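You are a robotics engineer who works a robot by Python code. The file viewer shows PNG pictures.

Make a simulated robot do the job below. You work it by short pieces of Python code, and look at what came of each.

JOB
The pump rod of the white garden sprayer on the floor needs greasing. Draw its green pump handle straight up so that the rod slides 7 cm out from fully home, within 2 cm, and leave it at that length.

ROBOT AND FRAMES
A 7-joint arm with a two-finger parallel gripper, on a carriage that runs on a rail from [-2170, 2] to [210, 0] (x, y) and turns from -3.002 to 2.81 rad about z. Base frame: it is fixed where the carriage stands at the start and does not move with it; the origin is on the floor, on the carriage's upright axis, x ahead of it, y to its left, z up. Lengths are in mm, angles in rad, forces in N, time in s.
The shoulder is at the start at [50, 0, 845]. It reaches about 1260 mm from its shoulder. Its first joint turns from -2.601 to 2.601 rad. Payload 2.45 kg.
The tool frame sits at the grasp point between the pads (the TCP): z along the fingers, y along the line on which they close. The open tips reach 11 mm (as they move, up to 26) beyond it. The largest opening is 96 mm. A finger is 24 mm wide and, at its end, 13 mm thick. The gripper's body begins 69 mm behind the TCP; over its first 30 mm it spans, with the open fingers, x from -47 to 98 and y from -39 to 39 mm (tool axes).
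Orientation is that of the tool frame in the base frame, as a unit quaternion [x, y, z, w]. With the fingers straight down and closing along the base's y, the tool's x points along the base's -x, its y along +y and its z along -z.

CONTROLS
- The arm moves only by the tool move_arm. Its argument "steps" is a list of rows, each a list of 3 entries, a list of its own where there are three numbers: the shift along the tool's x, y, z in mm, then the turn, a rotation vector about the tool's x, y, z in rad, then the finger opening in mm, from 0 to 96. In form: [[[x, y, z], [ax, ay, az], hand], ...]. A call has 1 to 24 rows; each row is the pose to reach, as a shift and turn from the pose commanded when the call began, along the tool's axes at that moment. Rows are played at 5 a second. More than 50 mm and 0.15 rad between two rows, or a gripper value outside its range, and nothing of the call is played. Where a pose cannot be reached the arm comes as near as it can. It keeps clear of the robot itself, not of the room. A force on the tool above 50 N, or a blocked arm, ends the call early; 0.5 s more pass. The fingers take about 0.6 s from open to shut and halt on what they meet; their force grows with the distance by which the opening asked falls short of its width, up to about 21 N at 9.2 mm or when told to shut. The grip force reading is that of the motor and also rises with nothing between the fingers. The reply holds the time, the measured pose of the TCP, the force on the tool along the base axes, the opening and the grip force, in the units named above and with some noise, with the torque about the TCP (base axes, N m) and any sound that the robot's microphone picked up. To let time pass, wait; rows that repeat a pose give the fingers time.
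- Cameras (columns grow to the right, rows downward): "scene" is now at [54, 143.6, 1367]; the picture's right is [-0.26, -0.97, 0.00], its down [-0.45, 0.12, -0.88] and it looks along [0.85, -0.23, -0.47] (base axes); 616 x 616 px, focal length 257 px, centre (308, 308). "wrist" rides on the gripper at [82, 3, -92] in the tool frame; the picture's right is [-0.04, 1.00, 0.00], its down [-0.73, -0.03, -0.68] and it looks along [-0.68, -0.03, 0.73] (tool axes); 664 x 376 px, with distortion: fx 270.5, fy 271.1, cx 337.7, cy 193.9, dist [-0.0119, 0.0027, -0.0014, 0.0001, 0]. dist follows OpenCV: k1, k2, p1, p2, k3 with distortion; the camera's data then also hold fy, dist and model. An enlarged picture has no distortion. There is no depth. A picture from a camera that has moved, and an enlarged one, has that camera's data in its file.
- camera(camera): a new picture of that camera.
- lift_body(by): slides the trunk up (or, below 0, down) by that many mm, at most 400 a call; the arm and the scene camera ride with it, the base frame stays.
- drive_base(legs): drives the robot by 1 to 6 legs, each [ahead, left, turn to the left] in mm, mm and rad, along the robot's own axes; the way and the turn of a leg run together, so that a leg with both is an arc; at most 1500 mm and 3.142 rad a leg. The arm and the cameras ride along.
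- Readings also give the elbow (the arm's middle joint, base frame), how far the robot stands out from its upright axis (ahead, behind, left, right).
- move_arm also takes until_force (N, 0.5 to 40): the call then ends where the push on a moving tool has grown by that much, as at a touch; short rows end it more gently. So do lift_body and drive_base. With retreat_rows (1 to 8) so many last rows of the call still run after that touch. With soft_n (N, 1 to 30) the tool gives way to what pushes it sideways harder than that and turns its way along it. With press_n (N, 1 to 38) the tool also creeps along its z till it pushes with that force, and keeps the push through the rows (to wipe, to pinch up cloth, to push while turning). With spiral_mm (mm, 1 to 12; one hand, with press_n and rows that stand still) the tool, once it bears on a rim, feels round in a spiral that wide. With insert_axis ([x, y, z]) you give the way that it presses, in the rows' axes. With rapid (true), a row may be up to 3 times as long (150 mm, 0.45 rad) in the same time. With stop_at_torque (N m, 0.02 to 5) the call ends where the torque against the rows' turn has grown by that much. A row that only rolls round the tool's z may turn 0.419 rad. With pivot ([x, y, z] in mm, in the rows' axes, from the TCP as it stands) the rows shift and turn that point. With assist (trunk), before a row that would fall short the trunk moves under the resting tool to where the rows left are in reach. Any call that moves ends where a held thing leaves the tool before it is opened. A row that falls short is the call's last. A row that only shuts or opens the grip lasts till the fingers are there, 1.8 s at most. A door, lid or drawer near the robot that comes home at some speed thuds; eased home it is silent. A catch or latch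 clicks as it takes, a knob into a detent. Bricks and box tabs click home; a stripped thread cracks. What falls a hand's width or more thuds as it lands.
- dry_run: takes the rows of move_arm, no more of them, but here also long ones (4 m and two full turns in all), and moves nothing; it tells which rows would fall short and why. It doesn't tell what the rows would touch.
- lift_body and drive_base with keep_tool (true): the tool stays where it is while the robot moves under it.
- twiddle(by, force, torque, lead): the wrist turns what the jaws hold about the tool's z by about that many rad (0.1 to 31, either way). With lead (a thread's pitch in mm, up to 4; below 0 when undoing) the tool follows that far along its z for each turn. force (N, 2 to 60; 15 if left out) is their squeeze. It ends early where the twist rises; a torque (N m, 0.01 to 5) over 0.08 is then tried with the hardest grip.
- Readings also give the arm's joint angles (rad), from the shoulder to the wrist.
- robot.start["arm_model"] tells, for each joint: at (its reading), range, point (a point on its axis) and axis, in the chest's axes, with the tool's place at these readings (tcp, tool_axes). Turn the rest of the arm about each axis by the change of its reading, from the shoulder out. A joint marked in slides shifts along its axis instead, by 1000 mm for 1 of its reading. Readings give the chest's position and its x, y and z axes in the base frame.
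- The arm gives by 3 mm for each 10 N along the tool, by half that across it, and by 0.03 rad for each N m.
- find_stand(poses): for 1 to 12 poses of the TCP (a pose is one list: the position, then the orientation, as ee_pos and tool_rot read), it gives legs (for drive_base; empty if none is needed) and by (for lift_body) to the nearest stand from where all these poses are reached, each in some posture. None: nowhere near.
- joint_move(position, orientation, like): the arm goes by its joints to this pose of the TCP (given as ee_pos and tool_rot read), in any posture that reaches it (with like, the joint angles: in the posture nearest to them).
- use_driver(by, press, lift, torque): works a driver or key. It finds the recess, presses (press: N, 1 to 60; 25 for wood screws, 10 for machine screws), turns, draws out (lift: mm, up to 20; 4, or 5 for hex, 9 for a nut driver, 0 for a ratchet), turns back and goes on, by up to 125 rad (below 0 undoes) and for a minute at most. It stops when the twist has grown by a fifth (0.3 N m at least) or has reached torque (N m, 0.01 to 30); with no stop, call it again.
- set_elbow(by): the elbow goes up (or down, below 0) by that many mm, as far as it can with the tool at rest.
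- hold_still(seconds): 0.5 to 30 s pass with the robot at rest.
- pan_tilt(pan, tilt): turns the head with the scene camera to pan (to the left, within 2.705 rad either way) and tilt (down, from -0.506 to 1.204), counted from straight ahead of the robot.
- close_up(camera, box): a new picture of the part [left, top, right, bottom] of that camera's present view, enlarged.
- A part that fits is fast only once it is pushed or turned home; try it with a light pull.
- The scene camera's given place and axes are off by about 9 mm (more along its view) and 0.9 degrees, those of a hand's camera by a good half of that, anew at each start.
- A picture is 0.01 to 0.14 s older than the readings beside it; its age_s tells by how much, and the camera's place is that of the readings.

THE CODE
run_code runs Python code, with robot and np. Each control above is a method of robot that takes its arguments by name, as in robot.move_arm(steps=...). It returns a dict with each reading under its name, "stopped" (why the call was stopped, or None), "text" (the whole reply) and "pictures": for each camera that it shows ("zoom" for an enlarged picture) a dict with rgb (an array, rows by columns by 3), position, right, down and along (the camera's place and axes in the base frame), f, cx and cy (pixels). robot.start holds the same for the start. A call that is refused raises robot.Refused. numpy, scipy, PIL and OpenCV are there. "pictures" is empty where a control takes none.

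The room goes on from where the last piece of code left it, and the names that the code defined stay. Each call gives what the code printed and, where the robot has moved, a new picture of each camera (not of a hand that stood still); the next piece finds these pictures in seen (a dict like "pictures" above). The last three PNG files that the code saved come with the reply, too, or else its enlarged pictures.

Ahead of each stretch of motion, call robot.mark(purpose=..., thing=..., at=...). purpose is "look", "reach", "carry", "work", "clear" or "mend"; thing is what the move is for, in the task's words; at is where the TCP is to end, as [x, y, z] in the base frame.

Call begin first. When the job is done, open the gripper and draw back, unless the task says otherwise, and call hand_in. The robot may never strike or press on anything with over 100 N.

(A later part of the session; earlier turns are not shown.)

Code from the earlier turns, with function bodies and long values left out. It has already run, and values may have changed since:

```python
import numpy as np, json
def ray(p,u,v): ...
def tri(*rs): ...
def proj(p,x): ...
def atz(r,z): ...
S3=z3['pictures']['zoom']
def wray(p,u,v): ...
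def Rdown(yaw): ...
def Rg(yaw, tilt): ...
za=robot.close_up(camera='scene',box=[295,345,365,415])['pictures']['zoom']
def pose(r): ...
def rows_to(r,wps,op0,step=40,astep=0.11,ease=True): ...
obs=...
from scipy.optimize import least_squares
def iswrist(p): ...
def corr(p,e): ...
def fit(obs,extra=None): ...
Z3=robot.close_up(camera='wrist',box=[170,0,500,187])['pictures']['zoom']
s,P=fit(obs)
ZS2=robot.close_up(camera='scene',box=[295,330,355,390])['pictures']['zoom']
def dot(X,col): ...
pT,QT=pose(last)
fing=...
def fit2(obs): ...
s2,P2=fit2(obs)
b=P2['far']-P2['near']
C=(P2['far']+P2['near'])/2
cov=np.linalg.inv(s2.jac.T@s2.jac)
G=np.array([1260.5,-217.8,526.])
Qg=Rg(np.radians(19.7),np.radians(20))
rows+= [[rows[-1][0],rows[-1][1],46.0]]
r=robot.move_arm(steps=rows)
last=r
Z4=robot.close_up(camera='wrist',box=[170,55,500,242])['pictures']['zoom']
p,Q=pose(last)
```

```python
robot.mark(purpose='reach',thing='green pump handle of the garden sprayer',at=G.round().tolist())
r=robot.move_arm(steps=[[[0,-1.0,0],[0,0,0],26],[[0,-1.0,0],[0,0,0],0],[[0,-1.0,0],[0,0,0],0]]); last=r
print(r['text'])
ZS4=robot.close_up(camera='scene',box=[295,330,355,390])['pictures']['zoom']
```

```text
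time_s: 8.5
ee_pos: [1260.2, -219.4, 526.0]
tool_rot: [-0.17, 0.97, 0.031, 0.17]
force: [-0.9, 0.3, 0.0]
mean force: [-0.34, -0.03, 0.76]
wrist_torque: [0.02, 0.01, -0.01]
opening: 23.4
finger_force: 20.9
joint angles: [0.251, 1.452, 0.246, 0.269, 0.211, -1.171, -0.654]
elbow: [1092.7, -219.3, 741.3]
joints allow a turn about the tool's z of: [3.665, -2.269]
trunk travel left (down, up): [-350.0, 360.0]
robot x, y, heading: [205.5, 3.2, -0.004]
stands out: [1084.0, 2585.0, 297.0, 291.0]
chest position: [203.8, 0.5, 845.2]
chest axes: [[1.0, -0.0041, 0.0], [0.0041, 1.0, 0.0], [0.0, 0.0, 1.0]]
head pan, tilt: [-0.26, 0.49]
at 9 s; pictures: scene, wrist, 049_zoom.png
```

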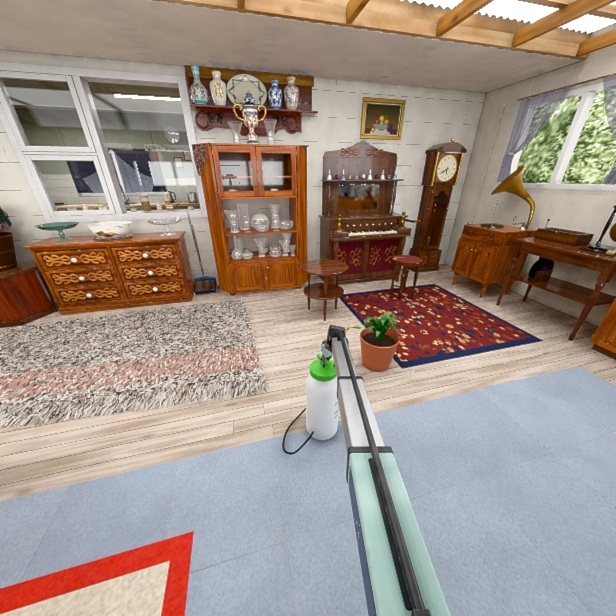

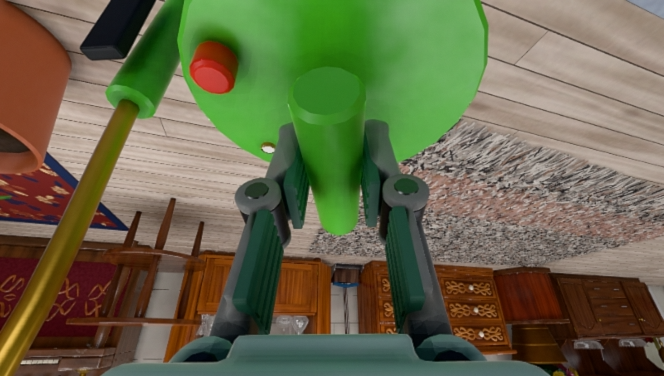

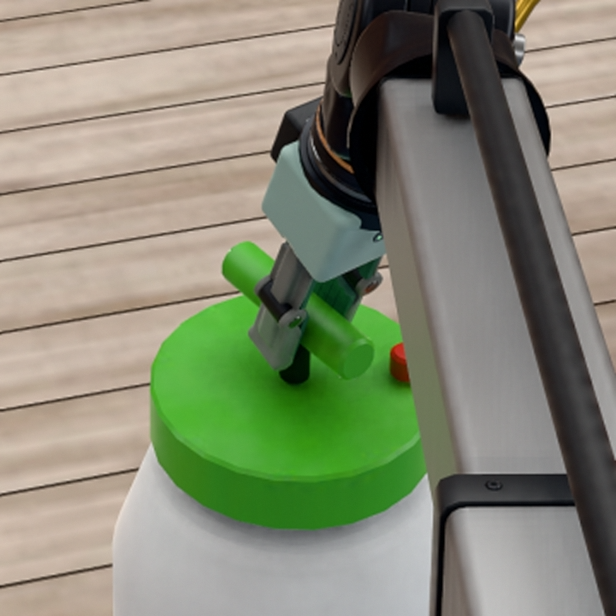

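```python
p_grip,Qh=pose(last)
up=Qh.inv().apply([0,0,1.])
robot.mark(purpose='work',thing='green pump handle: seat it fully home',at=(p_grip-[0,0,5]).round().tolist())
rows=[[(-up*d).round(2).tolist(),[0,0,0],0] for d in (2,4,6,8)]
r=robot.move_arm(steps=rows,until_force=12); last=r
print(r['text'])
ZS5=robot.close_up(camera='scene',box=[295,330,355,390])['pictures']['zoom']
```

```text
time_s: 10.1
ee_pos: [1260.2, -219.5, 525.6]
tool_rot: [-0.169, 0.97, 0.032, 0.172]
force: [-0.7, 0.3, 2.3]
wrist_torque: [0.04, -0.18, -0.02]
opening: 23.4
finger_force: 20.9
joint angles: [0.251, 1.452, 0.246, 0.269, 0.215, -1.166, -0.658]
elbow: [1093.8, -216.7, 739.8]
joints allow a turn about the tool's z of: [3.665, -2.269]
trunk travel left (down, up): [-350.0, 360.0]
robot x, y, heading: [205.5, 3.2, -0.004]
stands out: [1084.0, 2585.0, 297.0, 292.0]
chest position: [203.6, 0.6, 845.0]
chest axes: [[1.0, -0.0041, 0.0002], [0.0041, 1.0, 0.0], [-0.0002, 0.0, 1.0]]
head pan, tilt: [-0.26, 0.49]
stopped in row 4: the force on the tool changed by as much as was asked; the commanded pose now lies on the row's line, as far along as the tool got
at 10 s; pictures: scene, wrist, 052_zoom.png
```

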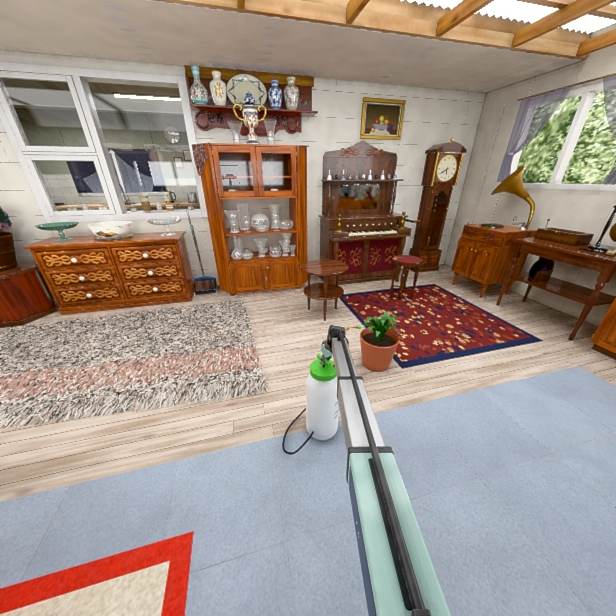

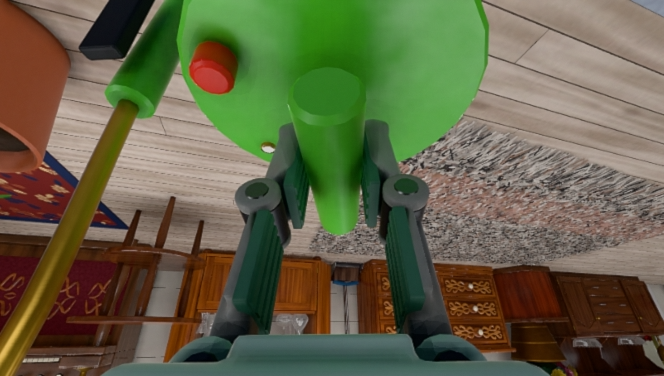

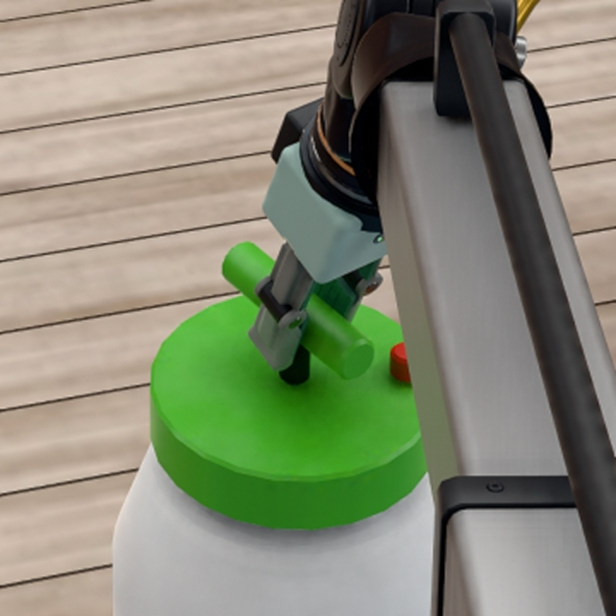

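```python
robot.mark(purpose='work',thing='green pump handle: draw the rod 7 cm out',at=(p_grip+[0,0,70]).round().tolist())
p,Qh=pose(last); up=Qh.inv().apply([0,0,1.])
rows=[[(up*d).round(2).tolist(),[0,0,0],0] for d in (5,10,15,20,25,30)]
r=robot.move_arm(steps=rows,until_force=28); last=r
print(r['text'])
ZS6=robot.close_up(camera='scene',box=[295,330,355,390])['pictures']['zoom']
```

```text
time_s: 11.8
ee_pos: [1259.5, -219.7, 552.4]
tool_rot: [-0.169, 0.97, 0.03, 0.171]
force: [2.3, 1.3, -3.6]
wrist_torque: [-0.07, -0.1, -0.01]
opening: 23.4
finger_force: 21.0
joint angles: [0.251, 1.48, 0.244, 0.267, 0.209, -1.197, -0.651]
elbow: [1095.7, -220.3, 763.8]
joints allow a turn about the tool's z of: [3.665, -2.269]
trunk travel left (down, up): [-350.0, 360.0]
robot x, y, heading: [205.5, 3.2, -0.004]
stands out: [1084.0, 2585.0, 297.0, 291.0]
chest position: [204.1, 0.5, 845.2]
chest axes: [[1.0, -0.004, -0.0005], [0.004, 1.0, 0.0], [0.0005, 0.0, 1.0]]
head pan, tilt: [-0.26, 0.49]
at 12 s; pictures: scene, wrist, 055_zoom.png
```

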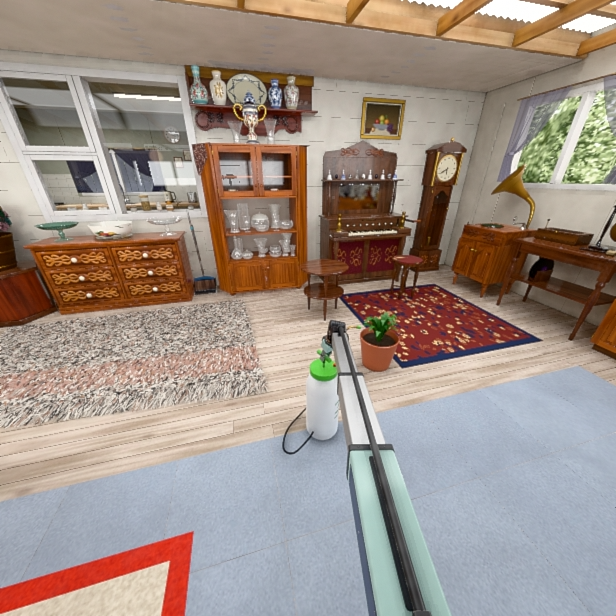

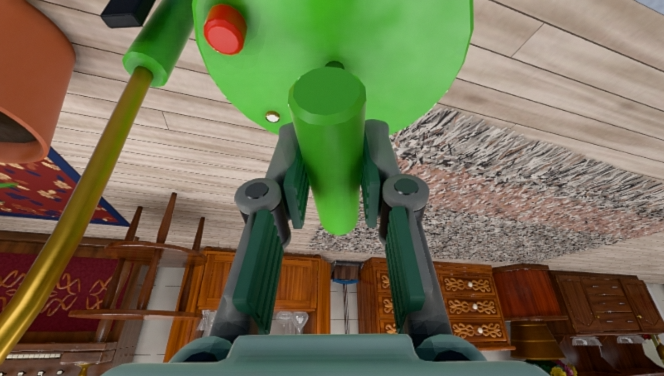

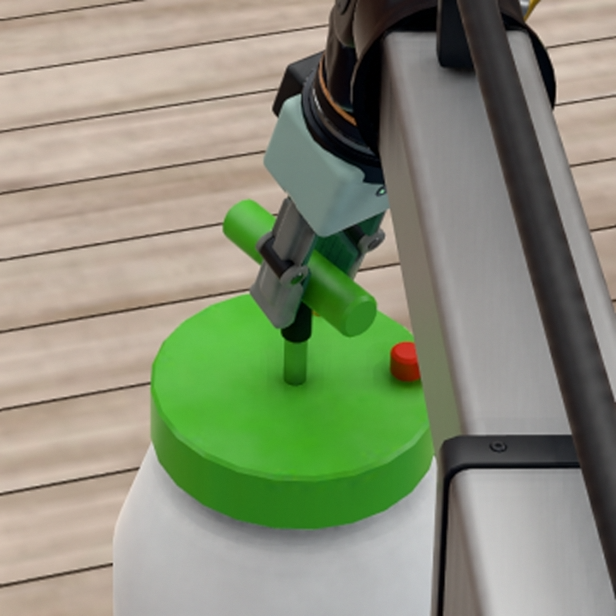

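```python
p,Qh=pose(last); up=Qh.inv().apply([0,0,1.])
rem=p_grip[2]+70.5-p[2]
rows=[[(up*d).round(2).tolist(),[0,0,0],0] for d in np.linspace(0,rem,9)[1:]]
r=robot.move_arm(steps=rows,until_force=20); last=r
print(rem,r['text'])
ZS7=robot.close_up(camera='scene',box=[295,330,355,390])['pictures']['zoom']
```

```text
44.10000000000002 time_s: 14.0
ee_pos: [1260.1, -219.1, 599.1]
tool_rot: [-0.17, 0.97, 0.03, 0.17]
force: [-1.7, -0.1, -3.8]
wrist_torque: [0.01, -0.03, 0.02]
opening: 23.4
finger_force: 21.1
joint angles: [0.251, 1.527, 0.243, 0.265, 0.206, -1.244, -0.641]
elbow: [1094.7, -221.0, 808.3]
joints allow a turn about the tool's z of: [3.491, -2.269]
trunk travel left (down, up): [-350.0, 360.0]
robot x, y, heading: [205.5, 3.2, -0.004]
stands out: [1084.0, 2585.0, 297.0, 291.0]
chest position: [204.0, 0.5, 845.2]
chest axes: [[1.0, -0.0041, -0.0003], [0.0041, 1.0, 0.0001], [0.0003, -0.0001, 1.0]]
head pan, tilt: [-0.26, 0.49]
at 14 s; pictures: scene, wrist, 058_zoom.png
```

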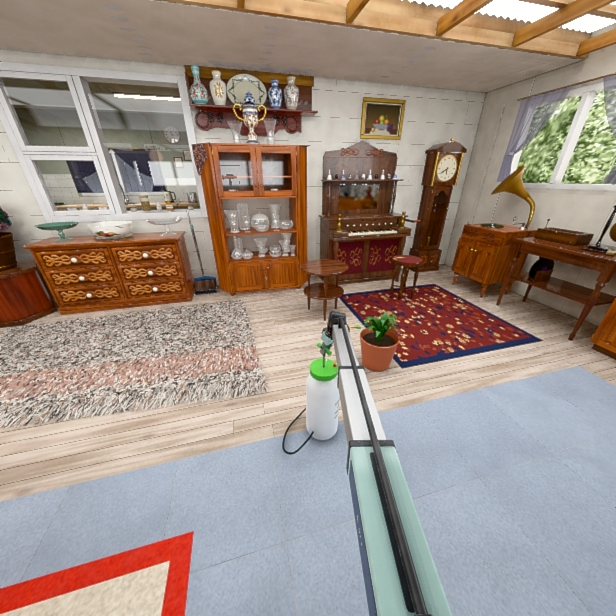

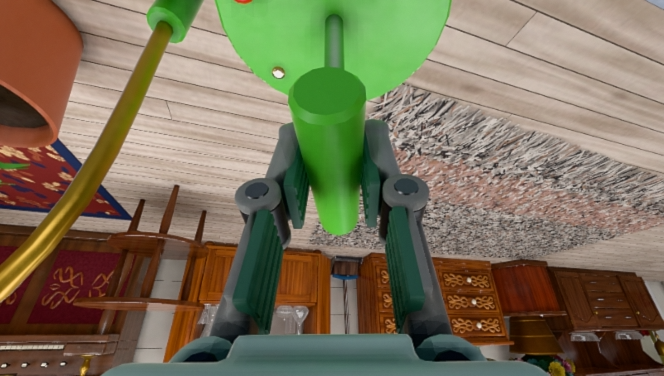

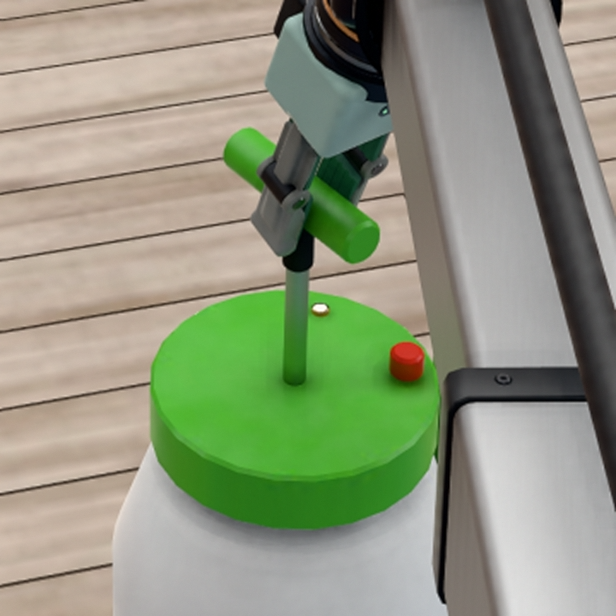

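```python
p,Qh=pose(last)
robot.mark(purpose='clear',thing='green pump handle',at=(p+Qh.apply([15,0,-140])).round().tolist())
rows=[[[0,0,0],[0,0,0],45],[[0,0,0],[0,0,0],60],[[0,0,-10],[0,0,0],64],[[0,0,-35],[0,0,0],68],[[3,0,-70],[0,0,0],72],[[9,0,-110],[0,0,0],76],[[15,0,-140],[0,0,0],80]]
r=robot.move_arm(steps=rows); last=r
print(r['text'])
ZS8=robot.close_up(camera='scene',box=[295,330,355,390])['pictures']['zoom']
```

```text
time_s: 16.8
ee_pos: [1203.5, -238.5, 726.1]
tool_rot: [-0.166, 0.971, 0.031, 0.168]
force: [0.3, 0.6, 0.7]
wrist_torque: [-0.02, 0.0, -0.04]
opening: 79.7
finger_force: 0.0
joint angles: [0.286, 1.663, 0.222, 0.243, 0.206, -1.389, -0.637]
elbow: [1042.3, -232.8, 922.3]
joints allow a turn about the tool's z of: [3.665, -2.269]
trunk travel left (down, up): [-350.0, 360.0]
robot x, y, heading: [205.5, 3.2, -0.004]
stands out: [1035.0, 2585.0, 297.0, 310.0]
chest position: [203.8, 0.6, 845.2]
chest axes: [[1.0, -0.0041, 0.0], [0.0041, 1.0, 0.0], [0.0, 0.0, 1.0]]
head pan, tilt: [-0.26, 0.49]
at 17 s; pictures: scene, wrist, 061_zoom.png
```

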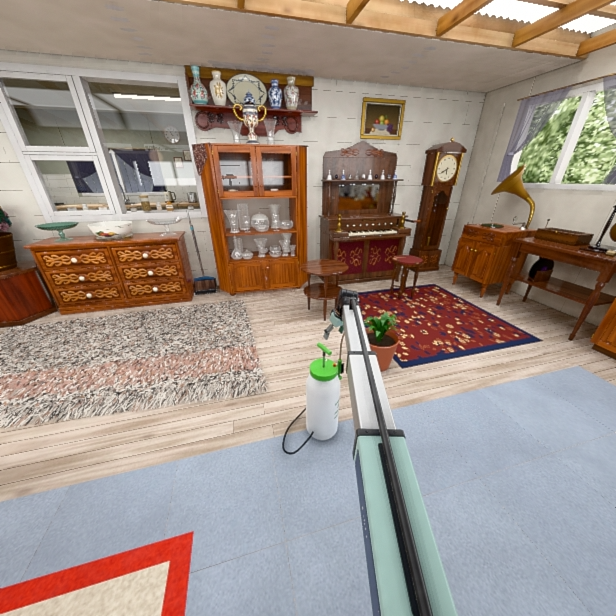

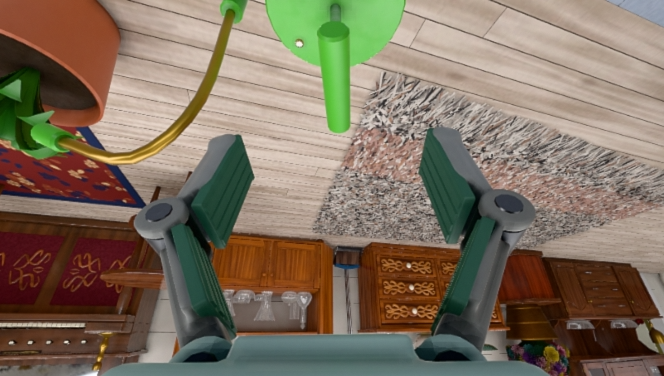

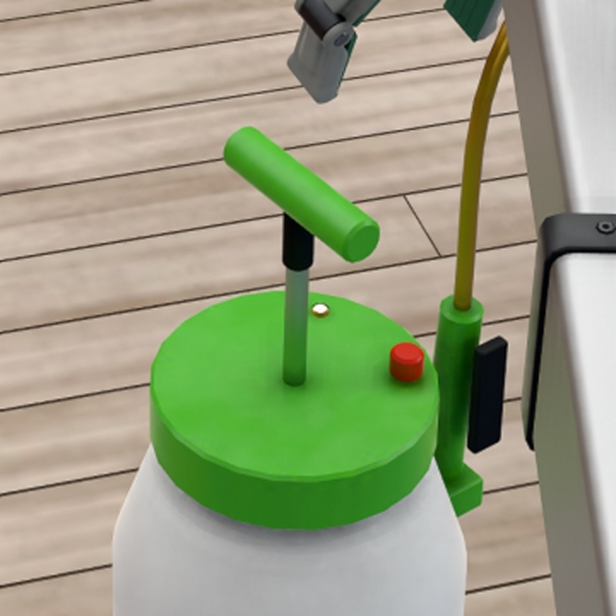

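```python
robot.hold_still(seconds=3)
ZS9=robot.close_up(camera='scene',box=[295,330,355,390])['pictures']['zoom']
def zat(p,u,v,X):
    o,d=ray(corr(p,s2.x[6:12]),u,v); t=((X-o)[:2]@d[:2])/(d[:2]@d[:2]); return (o+t*d)[2]
print('bar end rise',zat(ZS9,363,241,P2['near'])-zat(ZS2,356,358,P2['near']))
print('bare rod',zat(ZS9,298,262,C)-zat(ZS9,294.5,378,C))
def collar(p):
    a=p['rgb'][200:400,290:304].astype(float).mean((1,2)); return 200+np.where(a<45)[0].max()
print('collar lower edge row: held, released, 3 s later',collar(ZS7),collar(ZS8),collar(ZS9))
```

```text
bar end rise 70.93649940918215
bare rod 73.59989410024491
collar lower edge row: held, released, 3 s later 384 385 385
at 20 s; pictures: scene, wrist, 064_zoom.png
```

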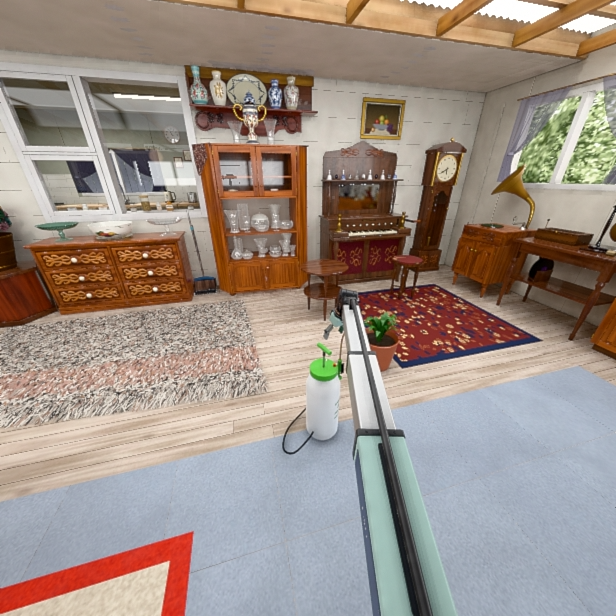

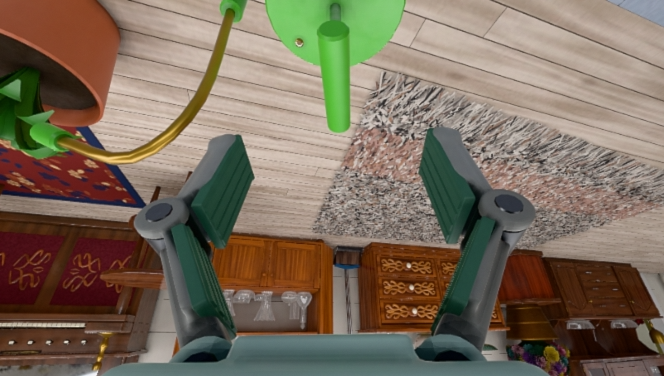

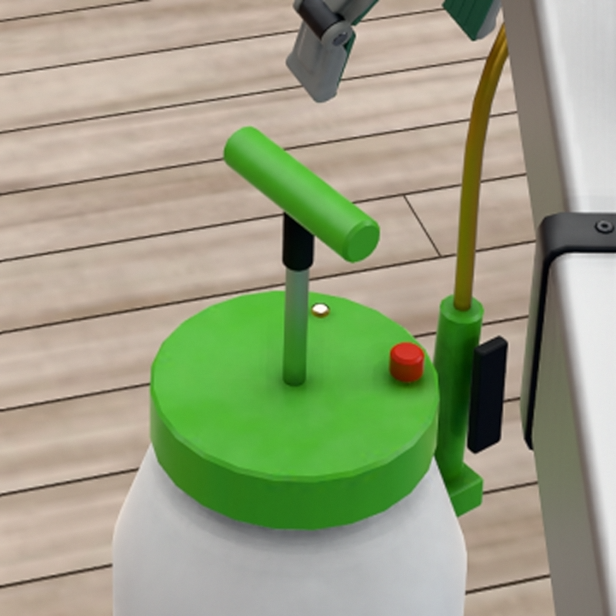

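Request:
hand_in()

```text
Handed in.
```

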